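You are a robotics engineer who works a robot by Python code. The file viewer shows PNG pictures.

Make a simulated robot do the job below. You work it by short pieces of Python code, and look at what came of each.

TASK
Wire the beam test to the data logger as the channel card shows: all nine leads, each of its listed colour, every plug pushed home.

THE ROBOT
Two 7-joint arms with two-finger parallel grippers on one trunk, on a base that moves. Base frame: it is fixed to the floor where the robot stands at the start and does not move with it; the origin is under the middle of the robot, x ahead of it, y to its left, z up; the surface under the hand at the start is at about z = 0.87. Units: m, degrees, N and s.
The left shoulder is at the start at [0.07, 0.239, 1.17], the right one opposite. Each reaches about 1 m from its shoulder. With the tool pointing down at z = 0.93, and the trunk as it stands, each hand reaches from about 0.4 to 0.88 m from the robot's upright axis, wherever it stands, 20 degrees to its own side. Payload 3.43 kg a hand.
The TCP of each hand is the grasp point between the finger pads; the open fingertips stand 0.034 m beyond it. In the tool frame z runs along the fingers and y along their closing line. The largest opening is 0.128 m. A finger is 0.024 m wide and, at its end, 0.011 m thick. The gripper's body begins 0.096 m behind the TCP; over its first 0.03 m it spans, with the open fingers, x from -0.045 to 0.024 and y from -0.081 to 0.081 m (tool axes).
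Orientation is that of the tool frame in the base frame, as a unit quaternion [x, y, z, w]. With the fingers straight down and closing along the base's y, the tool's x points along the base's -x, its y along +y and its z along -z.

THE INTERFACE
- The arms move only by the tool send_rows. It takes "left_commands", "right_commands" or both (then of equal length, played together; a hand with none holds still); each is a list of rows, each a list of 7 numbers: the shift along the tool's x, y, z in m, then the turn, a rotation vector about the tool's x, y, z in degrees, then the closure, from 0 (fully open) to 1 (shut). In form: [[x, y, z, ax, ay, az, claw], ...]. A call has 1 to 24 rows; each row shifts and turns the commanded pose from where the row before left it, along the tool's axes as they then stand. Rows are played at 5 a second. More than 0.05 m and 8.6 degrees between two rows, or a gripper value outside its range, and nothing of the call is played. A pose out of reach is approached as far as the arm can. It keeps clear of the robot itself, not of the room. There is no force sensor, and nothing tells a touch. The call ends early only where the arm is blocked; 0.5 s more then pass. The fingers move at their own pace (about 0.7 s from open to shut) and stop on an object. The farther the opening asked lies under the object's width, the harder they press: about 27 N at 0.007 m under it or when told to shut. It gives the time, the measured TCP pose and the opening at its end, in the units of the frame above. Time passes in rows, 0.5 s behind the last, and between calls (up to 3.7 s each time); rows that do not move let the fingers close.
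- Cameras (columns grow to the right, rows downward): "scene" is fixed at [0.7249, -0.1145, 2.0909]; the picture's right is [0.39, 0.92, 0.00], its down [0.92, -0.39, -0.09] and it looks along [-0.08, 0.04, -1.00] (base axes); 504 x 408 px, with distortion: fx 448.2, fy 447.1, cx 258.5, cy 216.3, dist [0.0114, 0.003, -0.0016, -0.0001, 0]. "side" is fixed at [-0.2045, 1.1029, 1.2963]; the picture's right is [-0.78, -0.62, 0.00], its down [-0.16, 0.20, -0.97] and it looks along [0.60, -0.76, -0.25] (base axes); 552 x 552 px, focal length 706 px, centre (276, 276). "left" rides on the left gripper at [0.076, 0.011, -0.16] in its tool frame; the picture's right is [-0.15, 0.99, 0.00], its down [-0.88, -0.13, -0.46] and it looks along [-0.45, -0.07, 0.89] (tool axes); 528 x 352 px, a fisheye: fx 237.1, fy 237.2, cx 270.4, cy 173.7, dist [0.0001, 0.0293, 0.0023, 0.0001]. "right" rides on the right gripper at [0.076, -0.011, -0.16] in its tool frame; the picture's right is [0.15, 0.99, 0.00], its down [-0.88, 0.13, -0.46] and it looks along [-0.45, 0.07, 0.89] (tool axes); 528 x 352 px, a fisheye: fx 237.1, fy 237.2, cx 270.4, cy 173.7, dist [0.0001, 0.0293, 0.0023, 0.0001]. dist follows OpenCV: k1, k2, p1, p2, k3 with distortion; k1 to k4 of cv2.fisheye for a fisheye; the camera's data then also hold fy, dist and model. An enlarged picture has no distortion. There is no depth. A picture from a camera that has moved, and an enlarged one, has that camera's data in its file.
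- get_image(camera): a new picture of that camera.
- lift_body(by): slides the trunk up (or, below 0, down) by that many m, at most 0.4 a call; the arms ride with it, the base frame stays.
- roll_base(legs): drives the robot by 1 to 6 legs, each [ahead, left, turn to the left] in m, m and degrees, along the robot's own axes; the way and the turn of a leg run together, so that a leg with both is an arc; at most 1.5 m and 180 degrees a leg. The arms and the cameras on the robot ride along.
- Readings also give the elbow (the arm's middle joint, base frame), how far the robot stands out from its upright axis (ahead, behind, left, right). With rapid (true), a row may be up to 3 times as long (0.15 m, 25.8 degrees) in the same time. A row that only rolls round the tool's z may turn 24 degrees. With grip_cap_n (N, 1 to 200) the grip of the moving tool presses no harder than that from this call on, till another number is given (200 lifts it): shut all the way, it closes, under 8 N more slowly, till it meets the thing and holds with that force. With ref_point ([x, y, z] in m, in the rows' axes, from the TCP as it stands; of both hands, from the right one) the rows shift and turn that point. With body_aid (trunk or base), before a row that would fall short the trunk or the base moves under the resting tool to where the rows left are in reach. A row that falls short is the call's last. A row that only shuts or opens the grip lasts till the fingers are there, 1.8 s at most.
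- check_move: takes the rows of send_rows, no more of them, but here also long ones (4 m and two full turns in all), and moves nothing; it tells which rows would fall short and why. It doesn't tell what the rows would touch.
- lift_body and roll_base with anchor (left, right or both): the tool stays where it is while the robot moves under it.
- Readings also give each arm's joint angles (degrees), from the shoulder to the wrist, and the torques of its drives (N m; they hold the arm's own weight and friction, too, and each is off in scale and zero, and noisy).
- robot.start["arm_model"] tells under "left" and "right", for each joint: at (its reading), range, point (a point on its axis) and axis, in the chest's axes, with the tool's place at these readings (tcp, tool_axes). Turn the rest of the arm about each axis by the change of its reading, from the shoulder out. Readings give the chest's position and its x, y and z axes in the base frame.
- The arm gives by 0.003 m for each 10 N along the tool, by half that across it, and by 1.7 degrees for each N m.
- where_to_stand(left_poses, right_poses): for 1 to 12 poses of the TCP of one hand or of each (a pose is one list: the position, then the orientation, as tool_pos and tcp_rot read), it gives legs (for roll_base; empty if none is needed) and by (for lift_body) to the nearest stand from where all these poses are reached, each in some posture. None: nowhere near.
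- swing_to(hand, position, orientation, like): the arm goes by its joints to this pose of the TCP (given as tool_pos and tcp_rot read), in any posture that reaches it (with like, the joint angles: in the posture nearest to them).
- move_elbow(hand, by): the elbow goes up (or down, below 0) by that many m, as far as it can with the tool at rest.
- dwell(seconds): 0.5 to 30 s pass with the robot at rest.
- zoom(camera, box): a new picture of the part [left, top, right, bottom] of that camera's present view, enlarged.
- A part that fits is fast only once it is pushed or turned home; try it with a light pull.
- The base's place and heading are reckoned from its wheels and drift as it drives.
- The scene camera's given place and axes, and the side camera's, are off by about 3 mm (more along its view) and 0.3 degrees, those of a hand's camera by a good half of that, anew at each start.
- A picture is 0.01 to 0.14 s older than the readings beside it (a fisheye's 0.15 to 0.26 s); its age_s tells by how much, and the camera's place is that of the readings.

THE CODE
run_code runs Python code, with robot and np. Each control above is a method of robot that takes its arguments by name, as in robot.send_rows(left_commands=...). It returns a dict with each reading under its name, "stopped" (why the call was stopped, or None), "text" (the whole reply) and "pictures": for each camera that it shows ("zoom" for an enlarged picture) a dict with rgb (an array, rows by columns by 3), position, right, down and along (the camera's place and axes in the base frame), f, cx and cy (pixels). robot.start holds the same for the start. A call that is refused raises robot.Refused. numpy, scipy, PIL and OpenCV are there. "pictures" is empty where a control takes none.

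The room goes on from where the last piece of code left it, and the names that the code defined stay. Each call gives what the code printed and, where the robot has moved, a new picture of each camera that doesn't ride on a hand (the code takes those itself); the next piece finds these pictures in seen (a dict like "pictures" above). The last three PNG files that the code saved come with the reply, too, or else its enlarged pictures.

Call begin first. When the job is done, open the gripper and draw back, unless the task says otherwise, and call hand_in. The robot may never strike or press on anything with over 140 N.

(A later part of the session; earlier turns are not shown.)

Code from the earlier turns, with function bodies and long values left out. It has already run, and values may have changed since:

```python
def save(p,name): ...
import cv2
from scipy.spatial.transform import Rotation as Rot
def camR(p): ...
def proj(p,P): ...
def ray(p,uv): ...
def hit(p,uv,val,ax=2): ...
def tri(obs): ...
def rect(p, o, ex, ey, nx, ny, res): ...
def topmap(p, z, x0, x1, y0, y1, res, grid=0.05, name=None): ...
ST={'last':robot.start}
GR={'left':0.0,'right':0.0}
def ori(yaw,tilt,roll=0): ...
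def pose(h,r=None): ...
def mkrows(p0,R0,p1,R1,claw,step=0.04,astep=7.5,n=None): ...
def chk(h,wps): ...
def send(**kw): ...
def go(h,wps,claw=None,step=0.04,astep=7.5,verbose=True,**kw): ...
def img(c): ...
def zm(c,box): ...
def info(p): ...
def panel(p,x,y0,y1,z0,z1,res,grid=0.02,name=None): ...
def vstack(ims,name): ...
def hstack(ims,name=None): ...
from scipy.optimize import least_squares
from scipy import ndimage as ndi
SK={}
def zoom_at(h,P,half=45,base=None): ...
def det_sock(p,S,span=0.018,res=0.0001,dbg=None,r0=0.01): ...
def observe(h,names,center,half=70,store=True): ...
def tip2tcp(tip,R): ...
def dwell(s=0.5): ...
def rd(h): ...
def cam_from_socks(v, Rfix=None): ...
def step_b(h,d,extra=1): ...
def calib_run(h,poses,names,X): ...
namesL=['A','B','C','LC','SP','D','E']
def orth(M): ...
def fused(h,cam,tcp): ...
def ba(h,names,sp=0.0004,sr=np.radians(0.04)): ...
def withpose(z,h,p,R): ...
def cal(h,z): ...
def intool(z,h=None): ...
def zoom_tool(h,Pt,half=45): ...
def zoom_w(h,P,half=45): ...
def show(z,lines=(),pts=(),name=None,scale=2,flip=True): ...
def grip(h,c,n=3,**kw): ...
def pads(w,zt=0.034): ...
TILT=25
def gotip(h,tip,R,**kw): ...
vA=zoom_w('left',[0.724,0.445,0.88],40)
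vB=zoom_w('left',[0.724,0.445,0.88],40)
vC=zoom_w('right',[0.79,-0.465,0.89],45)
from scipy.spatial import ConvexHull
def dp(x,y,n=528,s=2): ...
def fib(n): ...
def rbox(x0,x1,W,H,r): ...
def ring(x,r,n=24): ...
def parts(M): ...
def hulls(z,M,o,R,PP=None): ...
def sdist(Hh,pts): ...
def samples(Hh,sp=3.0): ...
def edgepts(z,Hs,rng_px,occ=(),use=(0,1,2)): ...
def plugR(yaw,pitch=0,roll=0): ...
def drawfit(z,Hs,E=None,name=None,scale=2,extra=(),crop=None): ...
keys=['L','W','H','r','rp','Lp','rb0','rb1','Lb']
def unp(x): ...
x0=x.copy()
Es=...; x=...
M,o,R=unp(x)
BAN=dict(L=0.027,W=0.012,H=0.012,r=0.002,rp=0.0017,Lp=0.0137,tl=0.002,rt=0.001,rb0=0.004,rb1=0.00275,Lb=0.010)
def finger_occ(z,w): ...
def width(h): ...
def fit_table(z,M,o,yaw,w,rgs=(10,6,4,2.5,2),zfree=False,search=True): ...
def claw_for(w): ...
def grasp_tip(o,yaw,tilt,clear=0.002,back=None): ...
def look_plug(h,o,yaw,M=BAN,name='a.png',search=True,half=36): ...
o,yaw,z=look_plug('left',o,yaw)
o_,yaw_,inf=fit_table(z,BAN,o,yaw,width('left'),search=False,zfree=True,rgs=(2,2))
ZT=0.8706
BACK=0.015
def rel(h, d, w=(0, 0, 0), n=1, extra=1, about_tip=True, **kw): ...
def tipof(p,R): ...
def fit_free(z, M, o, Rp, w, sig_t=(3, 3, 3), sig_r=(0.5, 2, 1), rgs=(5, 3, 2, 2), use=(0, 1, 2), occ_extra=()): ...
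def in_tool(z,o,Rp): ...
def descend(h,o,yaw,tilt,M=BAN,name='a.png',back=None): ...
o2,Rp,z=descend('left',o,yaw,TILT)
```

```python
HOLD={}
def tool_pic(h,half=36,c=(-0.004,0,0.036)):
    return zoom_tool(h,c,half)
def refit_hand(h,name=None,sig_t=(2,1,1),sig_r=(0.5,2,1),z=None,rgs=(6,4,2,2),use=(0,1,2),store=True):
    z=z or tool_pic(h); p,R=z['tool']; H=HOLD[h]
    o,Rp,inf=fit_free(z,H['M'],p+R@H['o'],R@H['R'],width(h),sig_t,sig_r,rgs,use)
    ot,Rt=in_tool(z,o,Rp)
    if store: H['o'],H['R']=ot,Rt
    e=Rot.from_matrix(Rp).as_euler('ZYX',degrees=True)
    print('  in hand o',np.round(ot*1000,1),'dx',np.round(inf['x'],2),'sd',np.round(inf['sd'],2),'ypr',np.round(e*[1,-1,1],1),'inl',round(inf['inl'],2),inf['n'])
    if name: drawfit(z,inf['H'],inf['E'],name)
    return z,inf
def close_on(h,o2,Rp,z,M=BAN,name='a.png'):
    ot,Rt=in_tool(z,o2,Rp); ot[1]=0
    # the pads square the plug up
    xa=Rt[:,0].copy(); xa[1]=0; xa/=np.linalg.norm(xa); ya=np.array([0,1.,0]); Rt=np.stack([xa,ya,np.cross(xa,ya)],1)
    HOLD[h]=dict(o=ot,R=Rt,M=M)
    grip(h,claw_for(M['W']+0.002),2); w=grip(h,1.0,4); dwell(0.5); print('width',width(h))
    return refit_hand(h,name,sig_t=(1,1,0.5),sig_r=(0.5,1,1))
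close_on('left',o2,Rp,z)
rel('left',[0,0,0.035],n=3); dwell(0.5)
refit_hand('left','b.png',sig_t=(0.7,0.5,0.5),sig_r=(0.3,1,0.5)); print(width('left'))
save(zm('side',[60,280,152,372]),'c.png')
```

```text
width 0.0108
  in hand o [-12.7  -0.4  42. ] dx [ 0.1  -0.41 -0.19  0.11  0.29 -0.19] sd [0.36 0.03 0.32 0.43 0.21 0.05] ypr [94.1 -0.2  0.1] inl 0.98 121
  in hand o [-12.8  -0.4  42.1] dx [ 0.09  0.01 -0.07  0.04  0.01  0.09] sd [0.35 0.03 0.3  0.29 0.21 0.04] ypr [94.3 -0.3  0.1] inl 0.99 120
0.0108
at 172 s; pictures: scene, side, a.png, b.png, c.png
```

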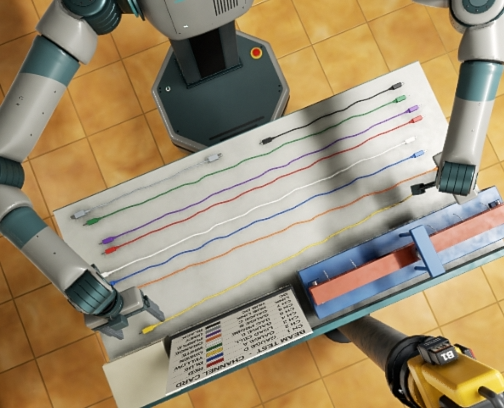

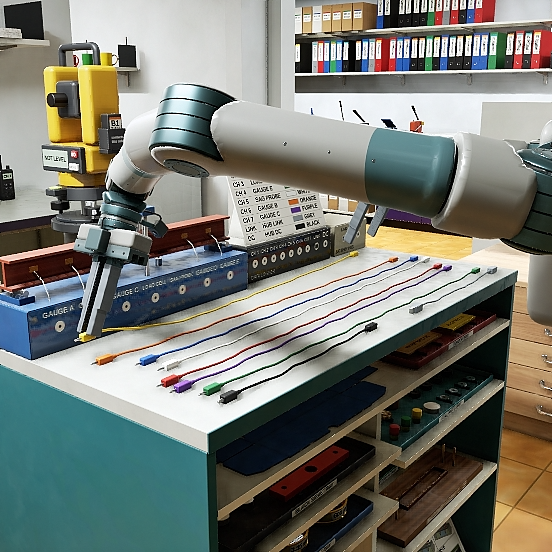

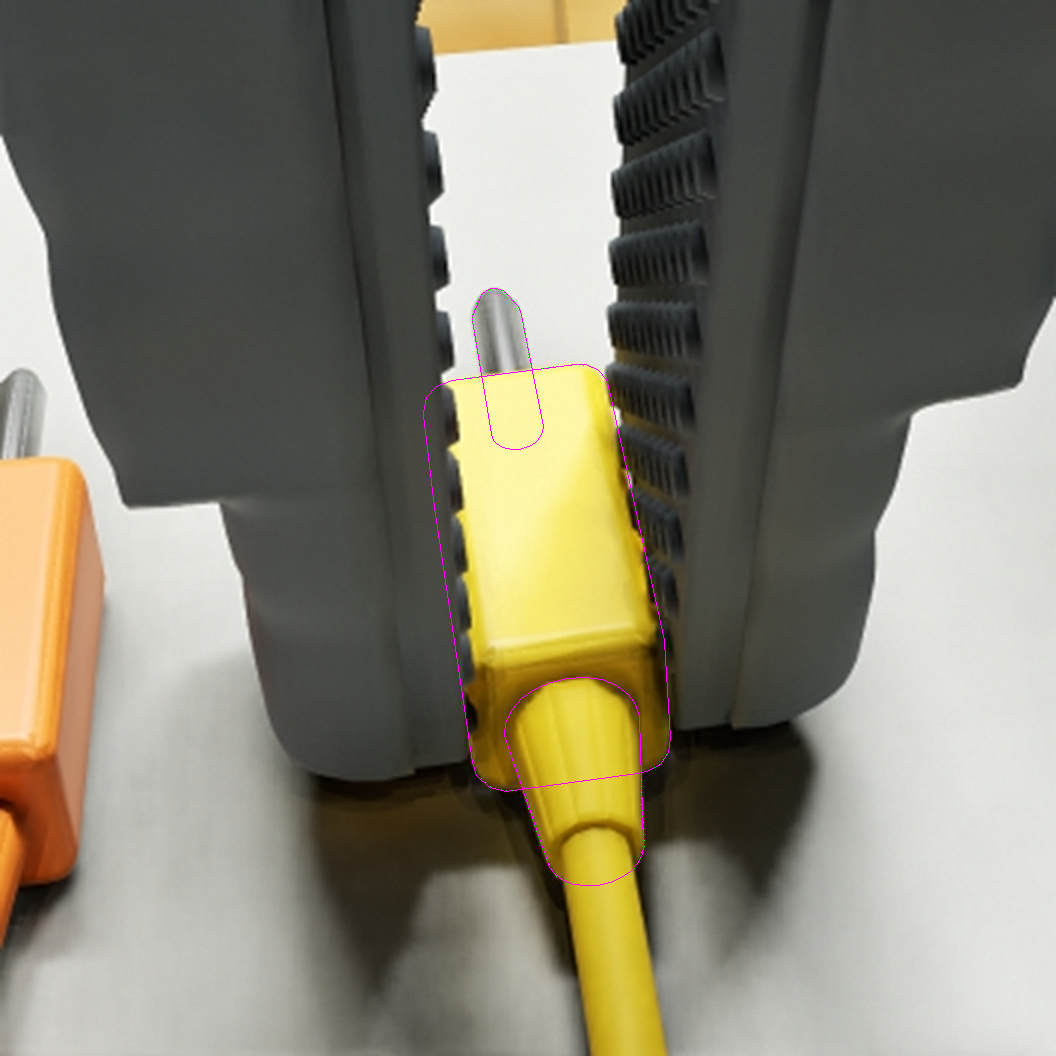

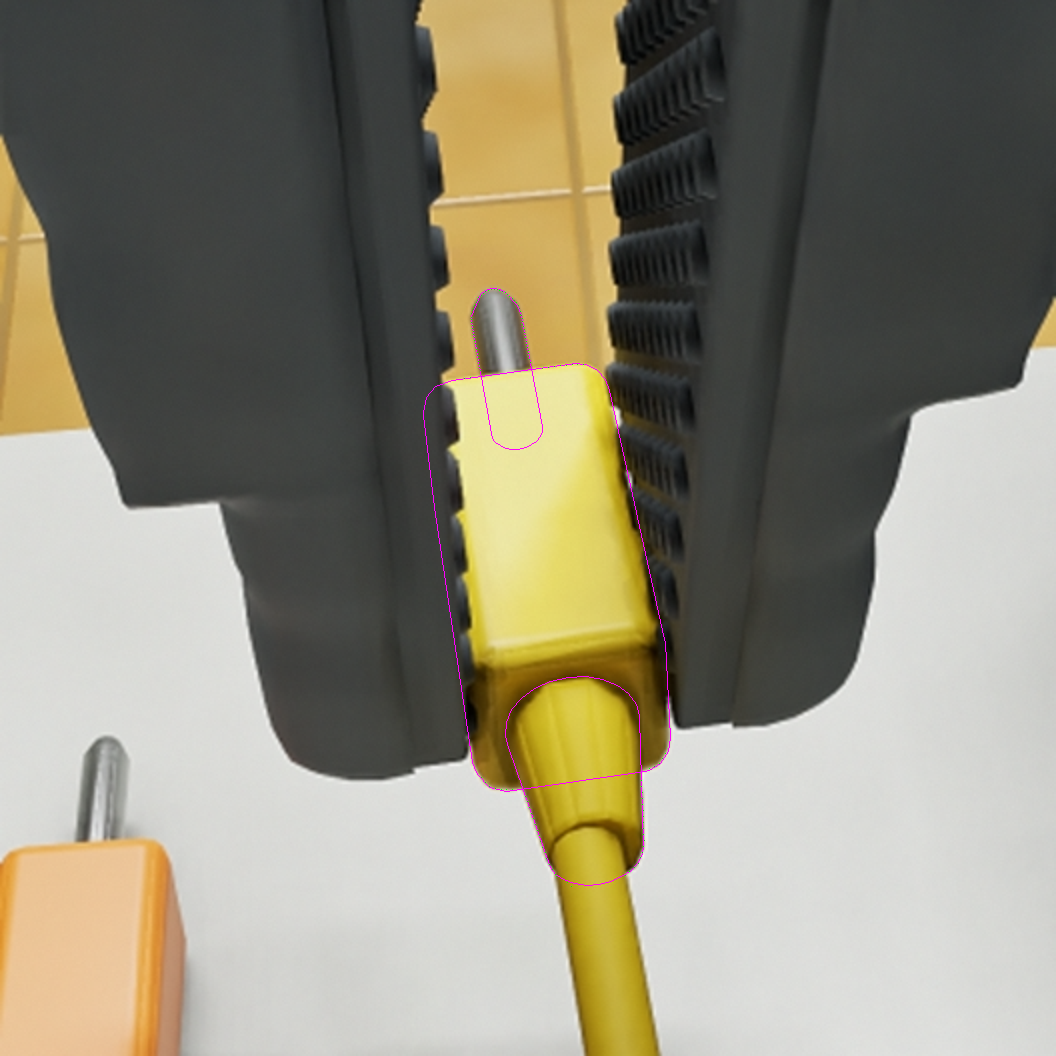

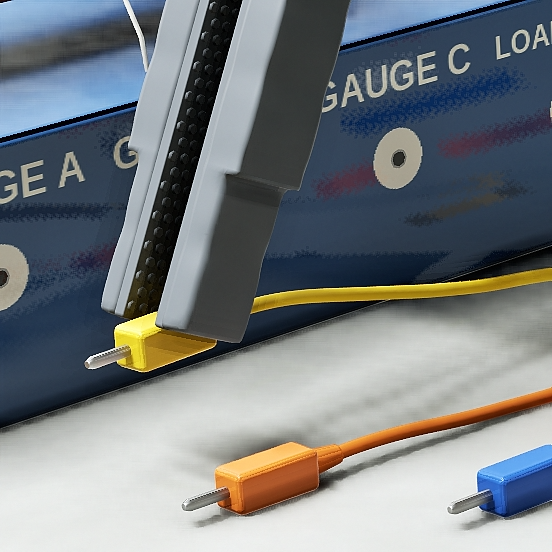

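```python
NY={n:0.66 for n in namesL}; NY.update({n:0.1 for n in SK if n not in namesL})
def tool_for(h,o,Rp):
    H=HOLD[h]; R=Rp@H['R'].T; return np.asarray(o,float)-R@H['o'],R
def plug_now(h):
    p,R=pose(h); return p+R@HOLD[h]['o'],R@HOLD[h]['R']
def pre_pose(h,s,gap):
    Rp=plugR(NY[s]); return tool_for(h,SK[s]-Rp[:,0]*(HOLD[h]['M']['Lp']+gap),Rp)
go('left',[tool_for('left',[0.715,0.42,0.935],plugR(80)),tool_for('left',[0.735,0.33,0.935],plugR(10)),tool_for('left',[0.735,0.24,0.925],plugR(0.66)),pre_pose('left','LC',0.012)],step=0.02,astep=5); dwell(1.0)
z,inf=refit_hand('left','a.png',sig_t=(0.7,0.5,0.5),sig_r=(0.3,1,0.5))
print(plug_now('left')[0])
```

```text
left at [0.7293 0.2282 0.9475] err mm [-1.9 -1.6 -0.4] deg [ 0.04 -0.02 -0.31] w 0.0108 t 177.2
  in hand o [-12.9  -0.2  42.3] dx [ 0.18  0.22 -0.15  0.03 -0.07  0.53] sd [0.36 0.03 0.31 0.29 0.22 0.05] ypr [0.9 0.2 0. ] inl 0.83 116
[0.7591 0.2279 0.9148]
at 178 s; pictures: scene, side, a.png
```

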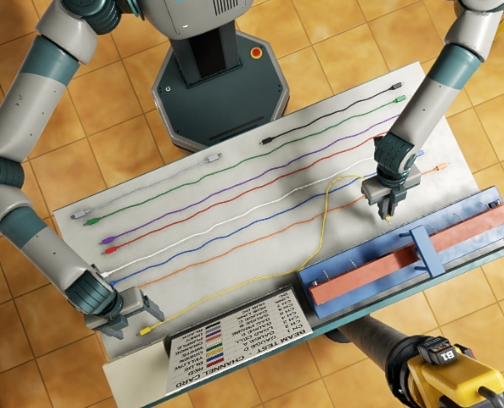

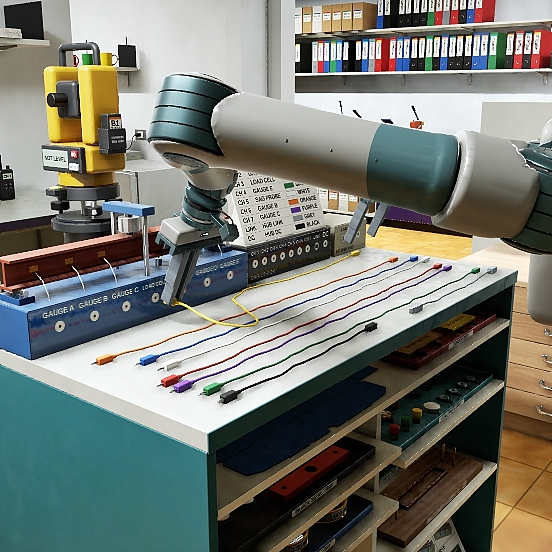

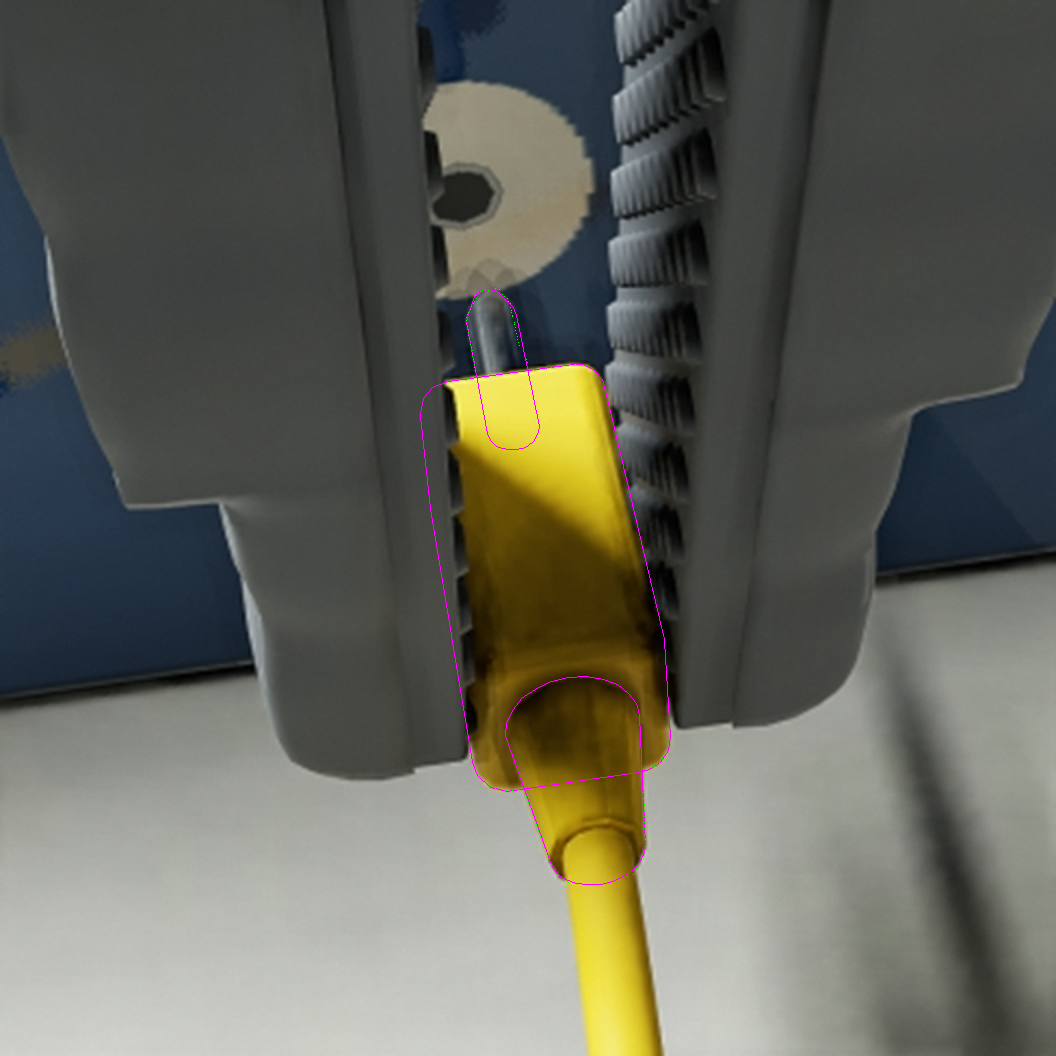

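```python
def sock_curves(s):
    a=np.linspace(0,2*np.pi,72,endpoint=False); c=lambda r,x:np.stack([np.full(len(a),x),r*np.cos(a),r*np.sin(a)],1)
    rc=lambda w,hh,x:np.array([[x,-w/2,-hh/2],[x,w/2,-hh/2],[x,w/2,hh/2],[x,-w/2,hh/2]])
    if 'LINK' in s: return [c(0.0097,0),rc(0.0131,0.0091,-0.0003)]
    if 'DC' in s: return [c(0.0097,0),c(0.0033,-0.0003)]
    return [c(0.0096 if s in namesL else 0.0097,0),c(0.00235,-0.0003)]
def fit_sock(z,s,occ,rgs=(9,5,3,2),S0=None):
    C=sock_curves(s); Rp=plugR(NY[s]); S0=SK[s] if S0 is None else S0; x=np.zeros(2)
    g=ndi.gaussian_filter(z['rgb'].astype(float).mean(2),0.8)
    def HH(x):
        out=[]
        for c in C:
            uv=proj(z,S0+(c+[0,x[0]/1000,x[1]/1000])@Rp.T); out.append(uv[ConvexHull(uv).vertices])
        return out
    def edges(Hs,rg):
        E=[]
        for i,Hh in enumerate(Hs):
            P,n=samples(Hh,3.0 if i==0 else 1.0); ok=np.ones(len(P),bool)
            for H2 in occ: ok&=sdist(H2,P)>2.5
            P=P[ok]; n=n[ok]
            if not len(P): E.append(np.zeros((0,2))); continue
            t=np.arange(-rg,rg+.01,0.25); v=ndi.map_coordinates(g,[P[:,1,None]+n[:,1,None]*t,P[:,0,None]+n[:,0,None]*t],order=3,mode='nearest',prefilter=False)
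            d=np.gradient(v,axis=1)*4*(-1 if i==0 else 1)
            k=d.argmax(1); good=(d.max(1)>2.5)&(k>0)&(k<len(t)-1); E.append((P+n*t[k][:,None])[good])
        return E
    for rg in rgs:
        E=edges(HH(x),rg)
        def f(x): return np.concatenate([x[:2]/3,[x[2]/1.0]]+[sdist(Hh,e)*2-(x[2] if i else 0)*2 for i,(Hh,e) in enumerate(zip(HH(x),E)) if len(e)])
        so=least_squares(f,np.r_[x[:2],0],loss='cauchy',f_scale=1.5); x=so.x
    return S0+Rp@np.array([0,x[0],x[1]])/1000,dict(E=E,H=HH(x),x=x,n=[len(e) for e in E],inl=float((np.abs(so.fun)<2).mean()))
def measure(h,s,name=None,refit=False):
    z=tool_pic(h); H=HOLD[h]
    if refit: refit_hand(h,z=z,sig_t=(0.5,0.3,0.3),sig_r=(0.2,0.7,0.3),rgs=(3,2))
    p,R=z['tool']; o=p+R@H['o']; Rp=R@H['R']; Hs=hulls(z,H['M'],o,Rp)
    S,inf=fit_sock(z,s,finger_occ(z,width(h))+Hs)
    tip=o+Rp[:,0]*H['M']['Lp']; e=plugR(NY[s]).T@(S-tip)*1000
    ang=Rot.from_matrix(plugR(NY[s]).T@Rp).as_euler('ZYX',degrees=True)*[1,-1,1]
    print('  gap,dy,dz',np.round(e,2),'ypr',np.round(ang,1),'sock off',np.round(inf['x'],2),inf['n'],round(inf['inl'],2))
    if name: drawfit(z,Hs+inf['H'],inf['E'],name)
    return e,inf,z
def align(h,s,gap,tol=0.4,name='a.png',maxit=7,gtol=1.0):
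    for it in range(maxit):
        e,inf,z=measure(h,s,name)
        if inf['inl']<0.6 or sum(inf['n'])<15: print('poor socket fit'); return False
        d=e-[gap,0,0]
        if abs(d[1])<tol and abs(d[2])<tol and abs(d[0])<gtol: return True
        if it==maxit-1: break
        if abs(d[0])<0.7*gtol: d[0]=0
        rel(h,plugR(NY[s])@d/1000*(0.9 if np.abs(d).max()>1.5 else 0.75),n=2 if np.abs(d).max()>3 else 1); dwell(0.6)
    return False
print(align('left','LC',4))
zs_=zm('side',[130,260,222,352]); save(zs_,'b.png')
```

```text
gap,dy,dz [13.47  0.43 -0.72] ypr [0.2 0.2 0. ] sock off [-1.   -0.6  -0.43] [50, 58] 0.97
  gap,dy,dz [ 3.74 -0.17  1.  ] ypr [ 0.2  0.1 -0. ] sock off [ 0.21 -0.14 -0.49] [37, 76] 0.93
  gap,dy,dz [3.35 0.11 0.82] ypr [ 0.2  0.1 -0. ] sock off [ 0.1  -0.19 -0.69] [38, 61] 0.97
  gap,dy,dz [ 3.41  0.38 -0.48] ypr [ 0.2  0.2 -0. ] sock off [ 0.46 -0.85 -0.78] [33, 48] 0.94
  gap,dy,dz [ 3.46  0.36 -0.44] ypr [ 0.2  0.2 -0. ] sock off [ 0.49 -0.87 -0.72] [34, 49] 0.95
  gap,dy,dz [ 3.59 -0.69 -0.36] ypr [0.2 0.2 0.1] sock off [-0.65 -0.33 -0.59] [30, 75] 0.98
  gap,dy,dz [ 3.3  -0.38 -0.35] ypr [0.2 0.2 0.1] sock off [-0.65 -0.27 -0.52] [31, 65] 0.98
True
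at 185 s; pictures: scene, side, a.png, b.png
```

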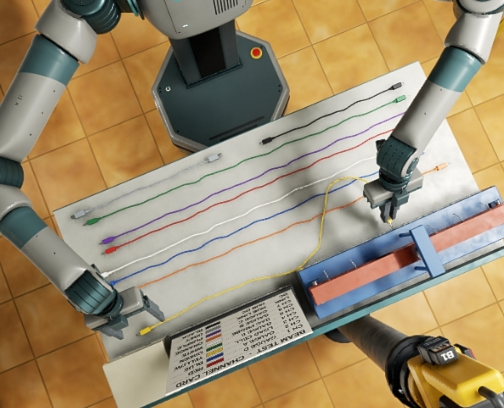

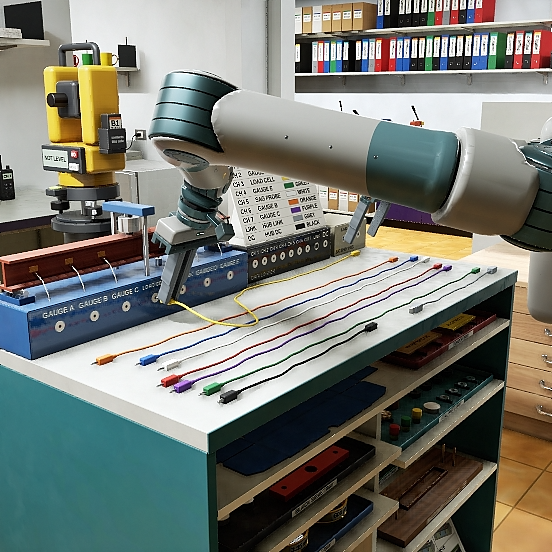

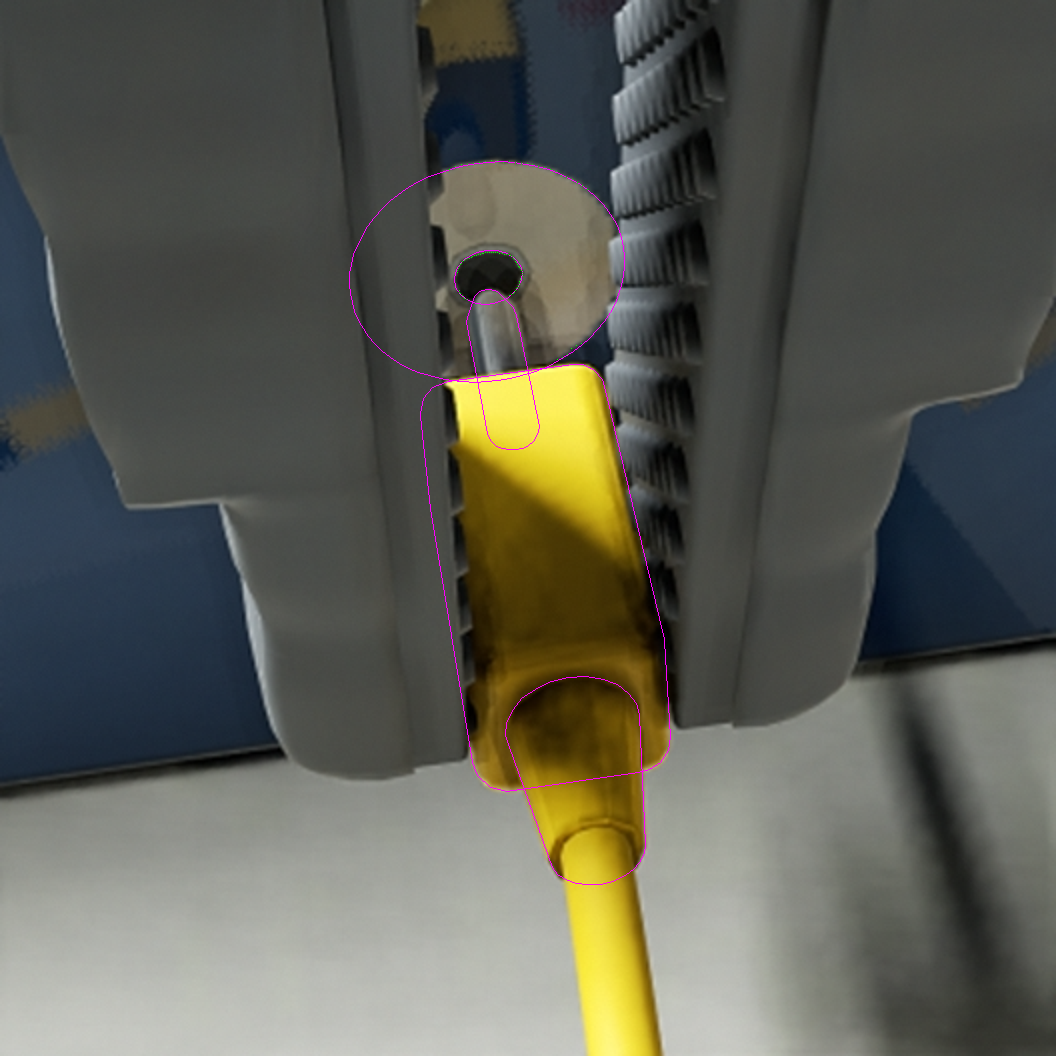

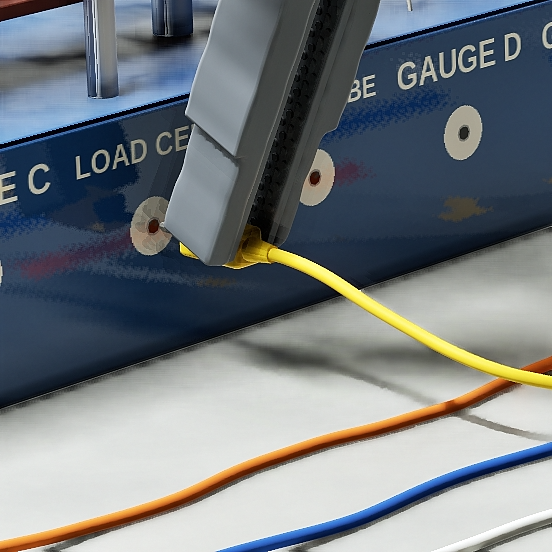

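```python
def push(h,s,mm,n=None,**kw):
    rel(h,plugR(NY[s])[:,0]*mm/1000,n=n or int(max(1,np.ceil(abs(mm)/2))),**kw); dwell(0.5)
def crop(I,box=(330,130,730,560)): return I.crop(box)
def state(h,s):
    z=tool_pic(h); H=HOLD[h]; p,R=z['tool']; o=p+R@H['o']; Rp=R@H['R']
    e=plugR(NY[s]).T@(SK[s]-o)*1000
    print('  body-to-panel,dy,dz',np.round(e,1),'w',width(h),'tq',ST['last'][h+'_joint torques'])
    C=sock_curves(s); Hs=hulls(z,H['M'],o,Rp)
    return drawfit(z,Hs[:1],None,None,extra=[(SK[s]+np.vstack([C[0],C[0][:1]])@plugR(NY[s]).T,(0,255,255))]),e,z
ims=[crop(state('left','LC')[0])]
for mm in [4,4]:
    push('left','LC',mm); ims.append(crop(state('left','LC')[0]))
hstack(ims,'a.png')
```

```text
body-to-panel,dy,dz [17.   0.3 -0. ] w 0.0108 tq [26.97, -1.69, 9.54, -1.52, -0.73, -0.25, -0.13]
  body-to-panel,dy,dz [12.4 -0.6  0.7] w 0.0108 tq [28.37, -1.11, 9.06, -1.26, -0.79, -0.18, -0.24]
  body-to-panel,dy,dz [9.5 0.5 0.7] w 0.0108 tq [30.63, -2.14, 10.91, -2.7, -1.19, -0.48, -0.02]
at 188 s; pictures: scene, side, a.png
```

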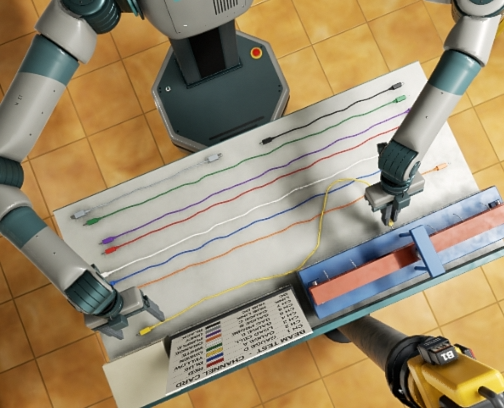

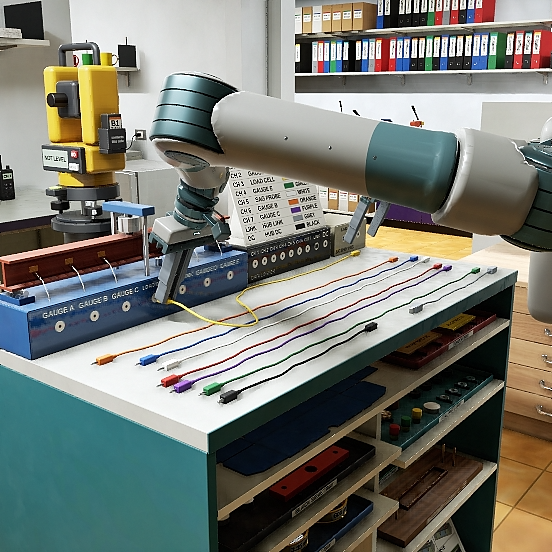

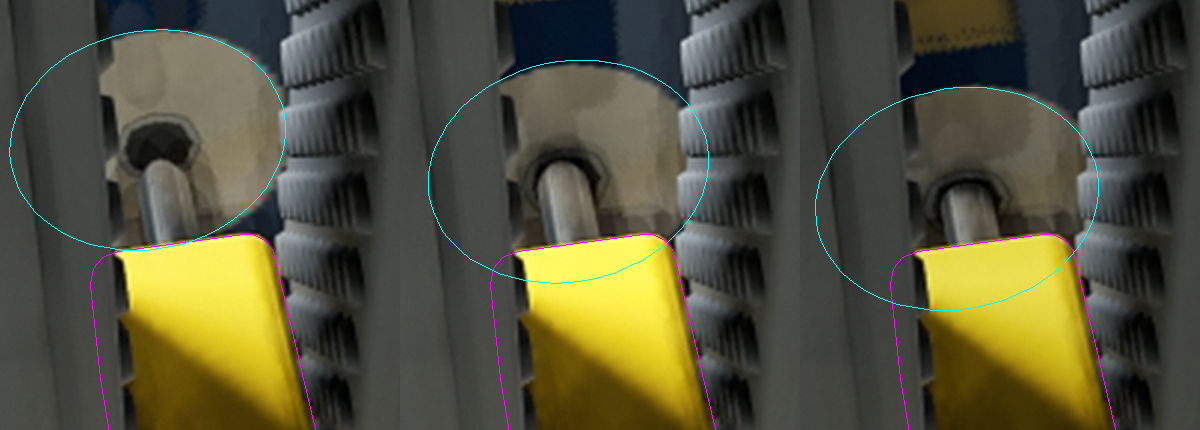

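```python
ims=[]
for mm in [4,3,3]:
    push('left','LC',mm); ims.append(crop(state('left','LC')[0]))
hstack(ims,'a.png'); save(zm('side',[130,260,222,352]),'b.png')
```

```text
body-to-panel,dy,dz [ 6.5 -0.7 -0.2] w 0.0108 tq [30.11, -0.94, 11.01, -3.09, -1.13, -0.53, -0.06]
  body-to-panel,dy,dz [4.1 0.9 0.8] w 0.0108 tq [30.93, -2.15, 11.68, -4.26, -1.63, -1.01, -0.2]
  body-to-panel,dy,dz [ 4.1 -0.   0.6] w 0.0108 tq [32.2, -1.05, 12.43, -6.28, -2.05, -1.27, -0.13]
at 191 s; pictures: scene, side, a.png, b.png
```

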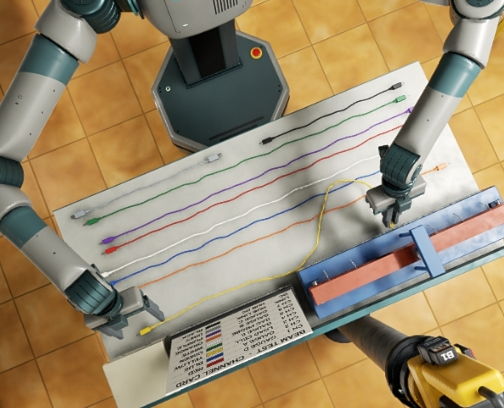

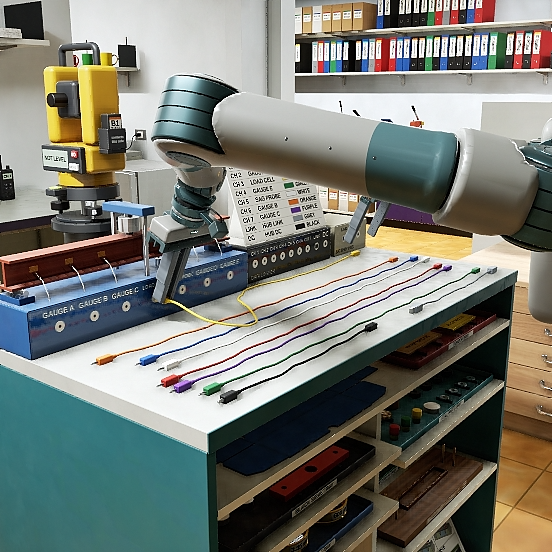

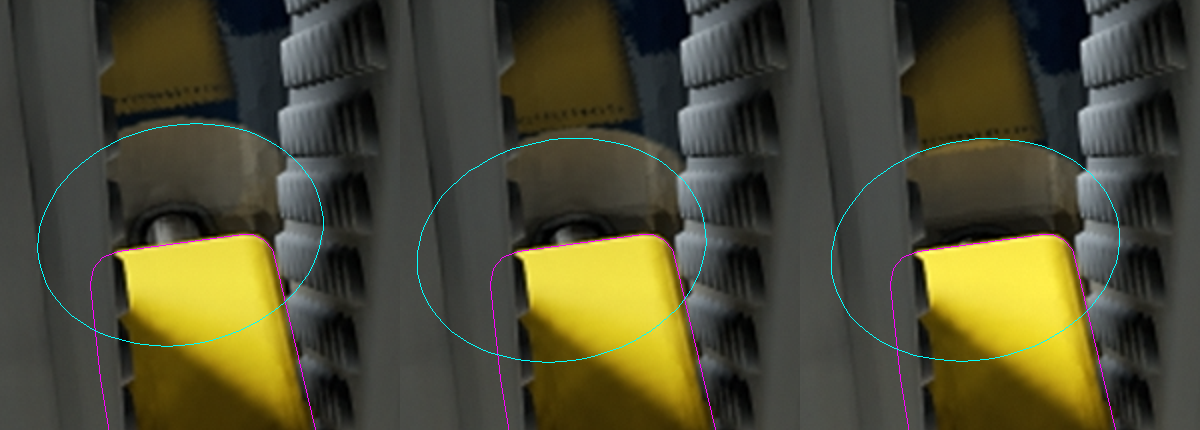

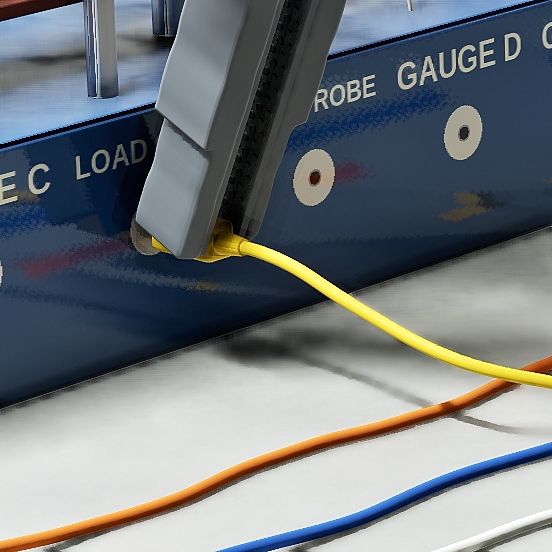

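```python
def fk(h,r=None):
    r=r or ST['last']; A=robot.start['arm_model'][h]; q=np.array(r[h+'_joint angles'])-np.array(A['at'])
    Rm=np.eye(3); t=np.zeros(3); ax=[];pt=[]
    for i in range(7):
        a=Rm@np.array(A['axis'][i]); p=Rm@np.array(A['point'][i])+t; ax.append(a); pt.append(p)
        Ri=Rot.from_rotvec(a/np.linalg.norm(a)*np.radians(q[i])).as_matrix(); Rm=Ri@Rm; t=Ri@(t-p)+p
    tcp=Rm@np.array(A['tcp'])+t; Rt=Rm@np.array(A['tool_axes']).T
    return ax,pt,tcp,Rt
def force(h,tq0,r=None):
    r=r or ST['last']; ax,pt,tcp,Rt=fk(h,r); tip=tcp+0.04*Rt[:,2]
    J=np.array([np.cross(a,tip-p) for a,p in zip(ax,pt)]); d=np.array(r[h+'_joint torques'])-np.array(tq0)
    W=1/np.array([1.2,1.2,0.8,0.6,0.2,0.2,0.2]); F=np.linalg.lstsq(J*W[:,None],d*W,rcond=None)[0]
    return np.round(F,1)
tq0=[28.0,-1.4,9.3,-1.4,-0.76,-0.2,-0.15]
print(fk('left')[2]+ST['last']['chest position'],pose('left')[0]); print('F',force('left',tq0))
ims=[]
for mm in [2,2]:
    push('left','LC',mm); ims.append(crop(state('left','LC')[0])); print('F',force('left',tq0))
hstack(ims,'a.png')
```

```text
[0.7505 0.2301 0.9546] [0.7534 0.23   0.9476]
F [7.2 0.2 3.9]
  body-to-panel,dy,dz [ 2.7  0.5 -0.1] w 0.0108 tq [31.95, -2.02, 11.88, -6.14, -2.26, -1.38, -0.18]
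F [ 8.6 -0.1  2.6]
  body-to-panel,dy,dz [-0.4  0.8  1.2] w 0.0108 tq [30.48, -2.06, 11.04, -4.62, -1.87, -1.36, -0.19]
F [ 7.3 -0.9  0.7]
at 194 s; pictures: scene, side, a.png
```

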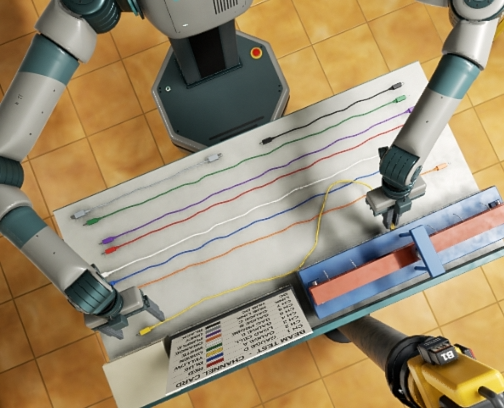

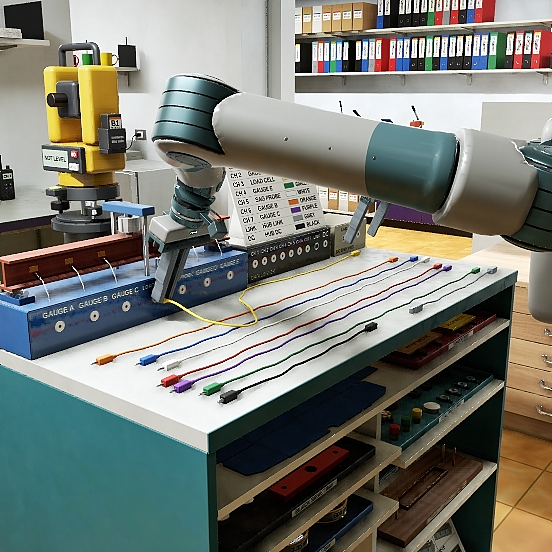

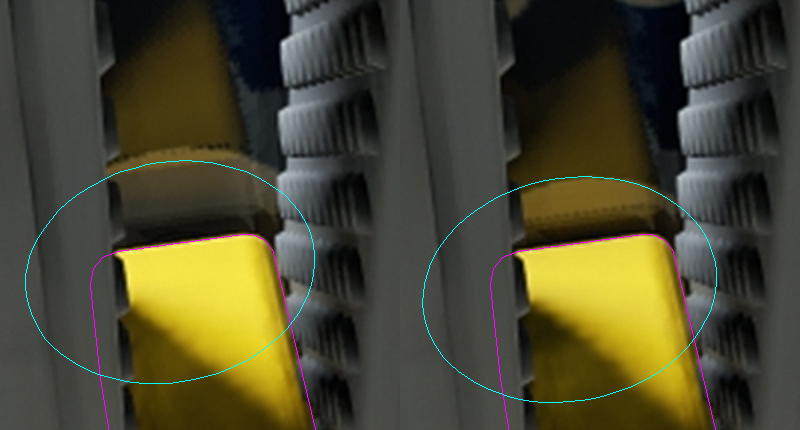

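```python
ims=[]
for mm in [3,-5,-3]:
    push('left','LC',mm); ims.append(crop(state('left','LC')[0])); print('F',force('left',tq0))
hstack(ims,'a.png')
```

```text
body-to-panel,dy,dz [-0.5 -0.7  0.5] w 0.0108 tq [33.34, -1.75, 12.74, -8.7, -2.97, -1.68, -0.19]
F [12.3  1.   3.6]
  body-to-panel,dy,dz [-0.8 -0.3  0.6] w 0.0108 tq [30.88, -1.27, 11.33, -2.69, -1.33, -0.83, -0.1]
F [ 2.2 -0.6  3.4]
  body-to-panel,dy,dz [-1.1 -0.1  1.1] w 0.0108 tq [29.92, -2.1, 11.41, -0.02, -0.52, -0.46, -0.19]
F [-3.  -1.6  4.3]
at 198 s; pictures: scene, side, a.png
```

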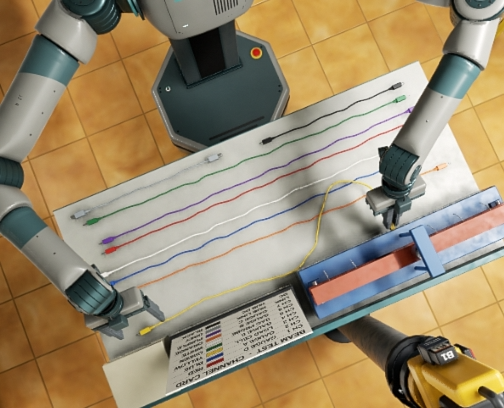

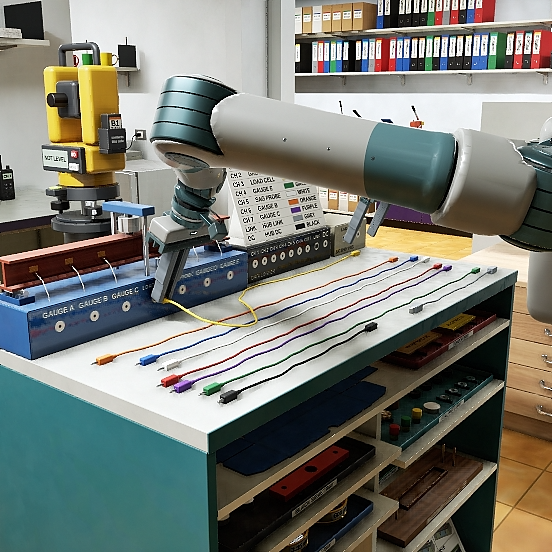

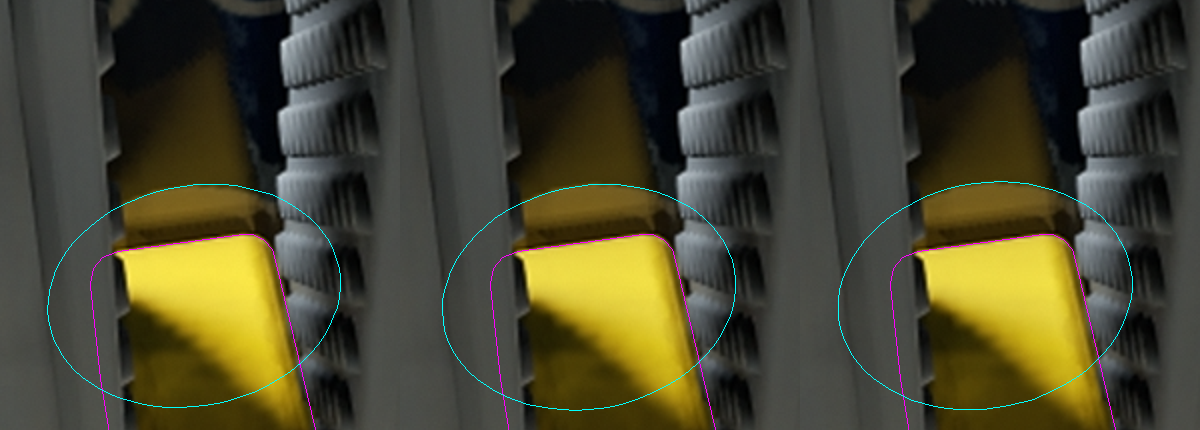

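```python
def release(h,w=0.020):
    grip(h,claw_for(w),4); dwell(0.5)
    rel(h,[-0.008,0,0.03],n=3,extra=0); rel(h,[-0.02,0,0.03],n=2); dwell(0.5); HOLD.pop(h,None)
push('left','LC',2)
release('left')
grip('left',claw_for(0.06),3)
gotip('left',[0.72,0.20,0.975],ori(35,20)); dwell(0.5)
z=zoom_w('left',SK['LC']-[0.015,0,0],36)
drawfit(z,hulls(z,BAN,SK['LC'],plugR(0.66)),None,'a.png')
o,yaw,z=look_plug('right',np.array([0.7807,-0.4834,0.8766]),-85.6,name='b.png',half=45)
```

```text
left at [0.7078 0.194  1.0071] err mm [-2.7  0.7  0.2] deg [-0.27 -0.02  0.06] w 0.0599 t 205.6
plug [ 0.7829 -0.4894  0.8747] -85.8 n 265 inl 0.98
at 206 s; pictures: scene, side, a.png, b.png
```

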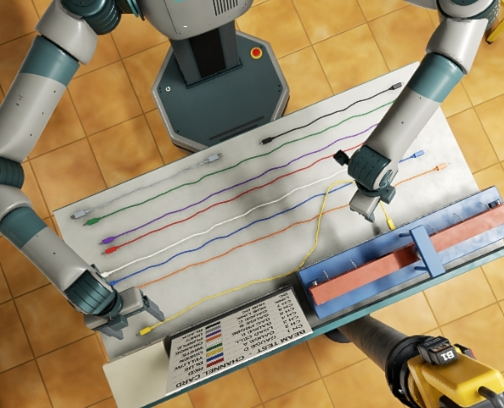

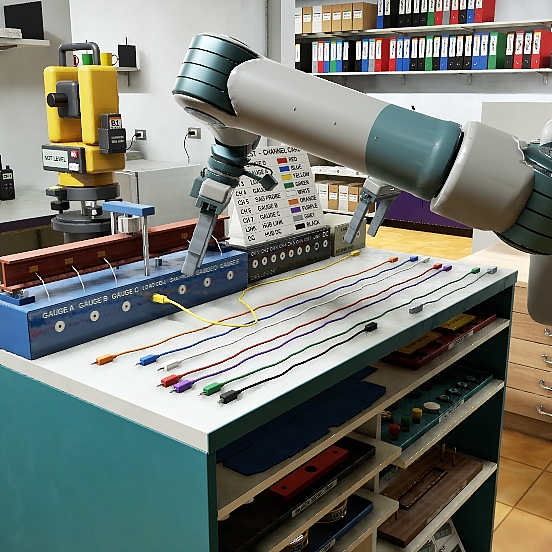

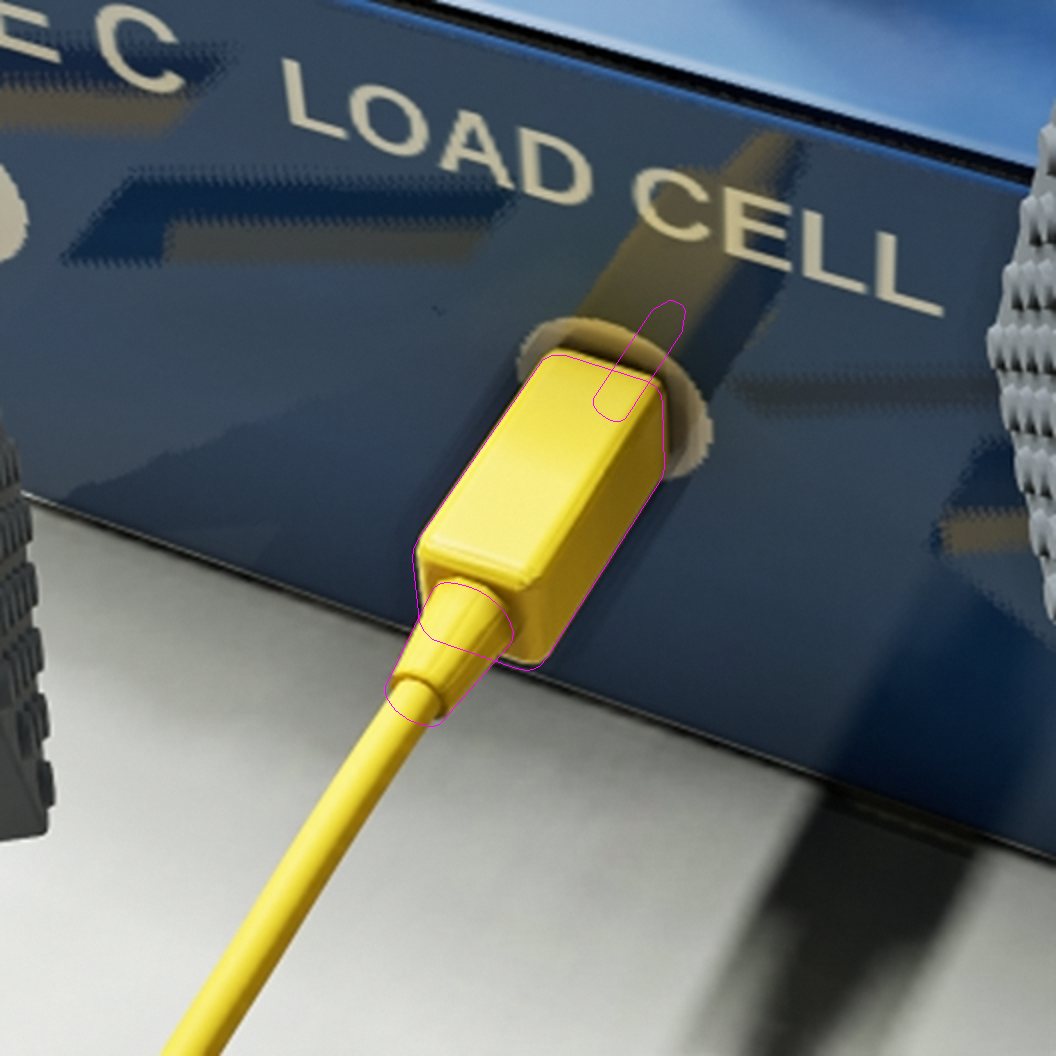

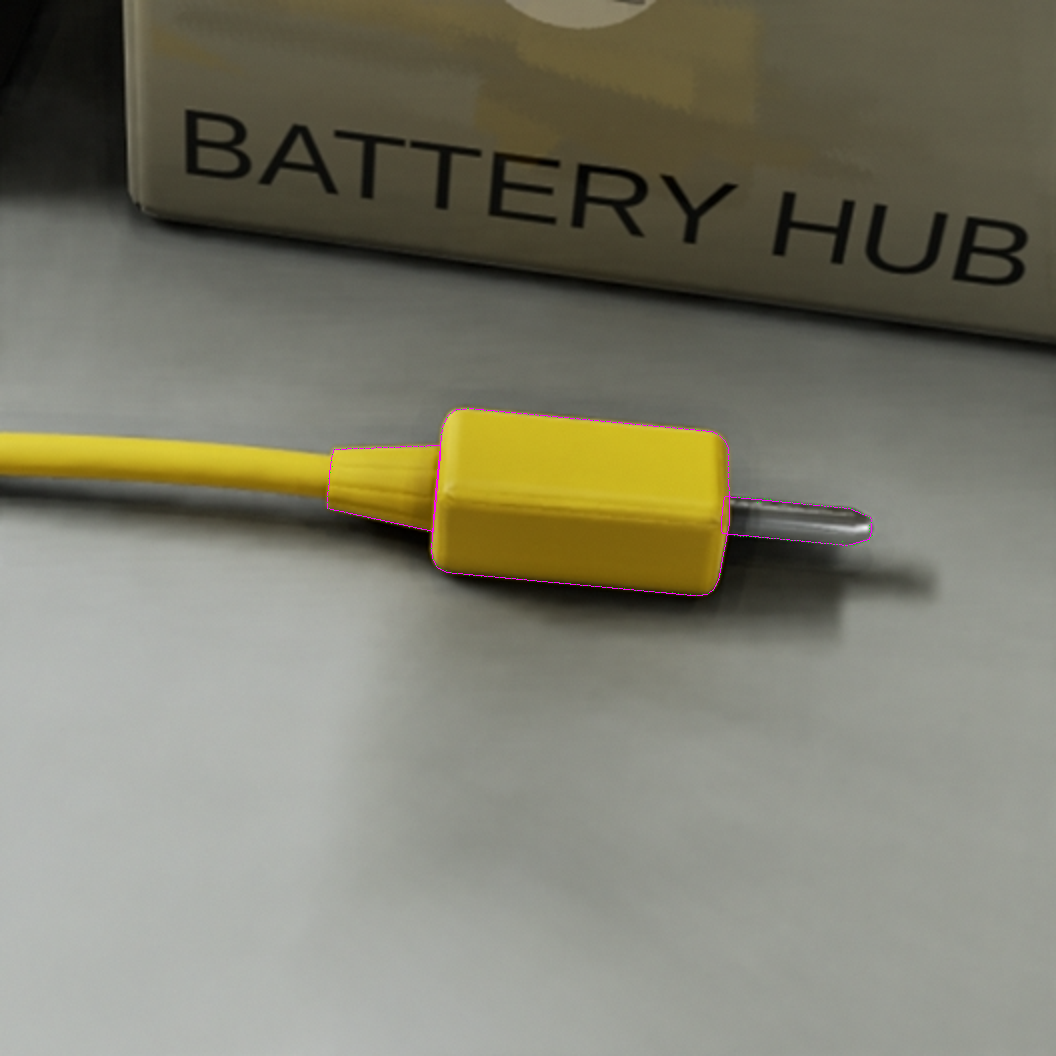

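```python
_old=fit_table
def fit_table(z,M,o,yaw,w,search=True,**kw):
    o1,y1,inf=_old(z,M,o,yaw,w,search=search)
    cen=o1-plugR(y1)[:,0]*0.012; c2=hit(z,proj(z,cen),o[2]); o1=c2+plugR(y1)[:,0]*0.012
    o2,Rp,inf=fit_free(z,M,o1,plugR(y1),w,sig_t=(3,3,0.05),sig_r=(0.05,0.05,3),rgs=(3,2))
    return o2,np.degrees(np.arctan2(Rp[1,0],Rp[0,0])),inf
ZT=0.8704
gotip('left',[0.66,0.36,0.97],ori(70,TILT),verbose=False)
o,yaw,z=look_plug('right',np.array([0.781,-0.489,0.8766]),-85.8,name=None,half=45)
GR['right']=claw_for(0.019)
go('right',[(tip2tcp([0.72,-0.48,0.93],ori(-20,15)),ori(-20,15)),(tip2tcp([0.72,-0.48,0.92],ori(yaw,8)),ori(yaw,8))]); 
gotip('right',grasp_tip(o,yaw,8)+[-0.02,0,0.025],ori(yaw,8),step=0.015); dwell(0.6)
o,yaw,z=look_plug('right',o,yaw,name='a.png',half=45)
save(zm('side',[290,170,400,280]),'b.png'); save(zm('scene',[90,270,200,380]),'c.png')
```

```text
plug [ 0.7813 -0.4895  0.8764] -85.8 n 266 inl 0.92
right at [ 0.7149 -0.4738  0.953 ] err mm [-4.8  1.5 -0.7] deg [-0.11 -0.19  0.13] w 0.0189 t 210.5
right at [ 0.7635 -0.47    0.9337] err mm [ 3.6 -0.2  1. ] deg [-0.04  0.22  0.18] w 0.0189 t 211.8
plug [ 0.7827 -0.4901  0.8764] -85.9 n 78 inl 1.0
at 212 s; pictures: scene, side, a.png, b.png, c.png
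```

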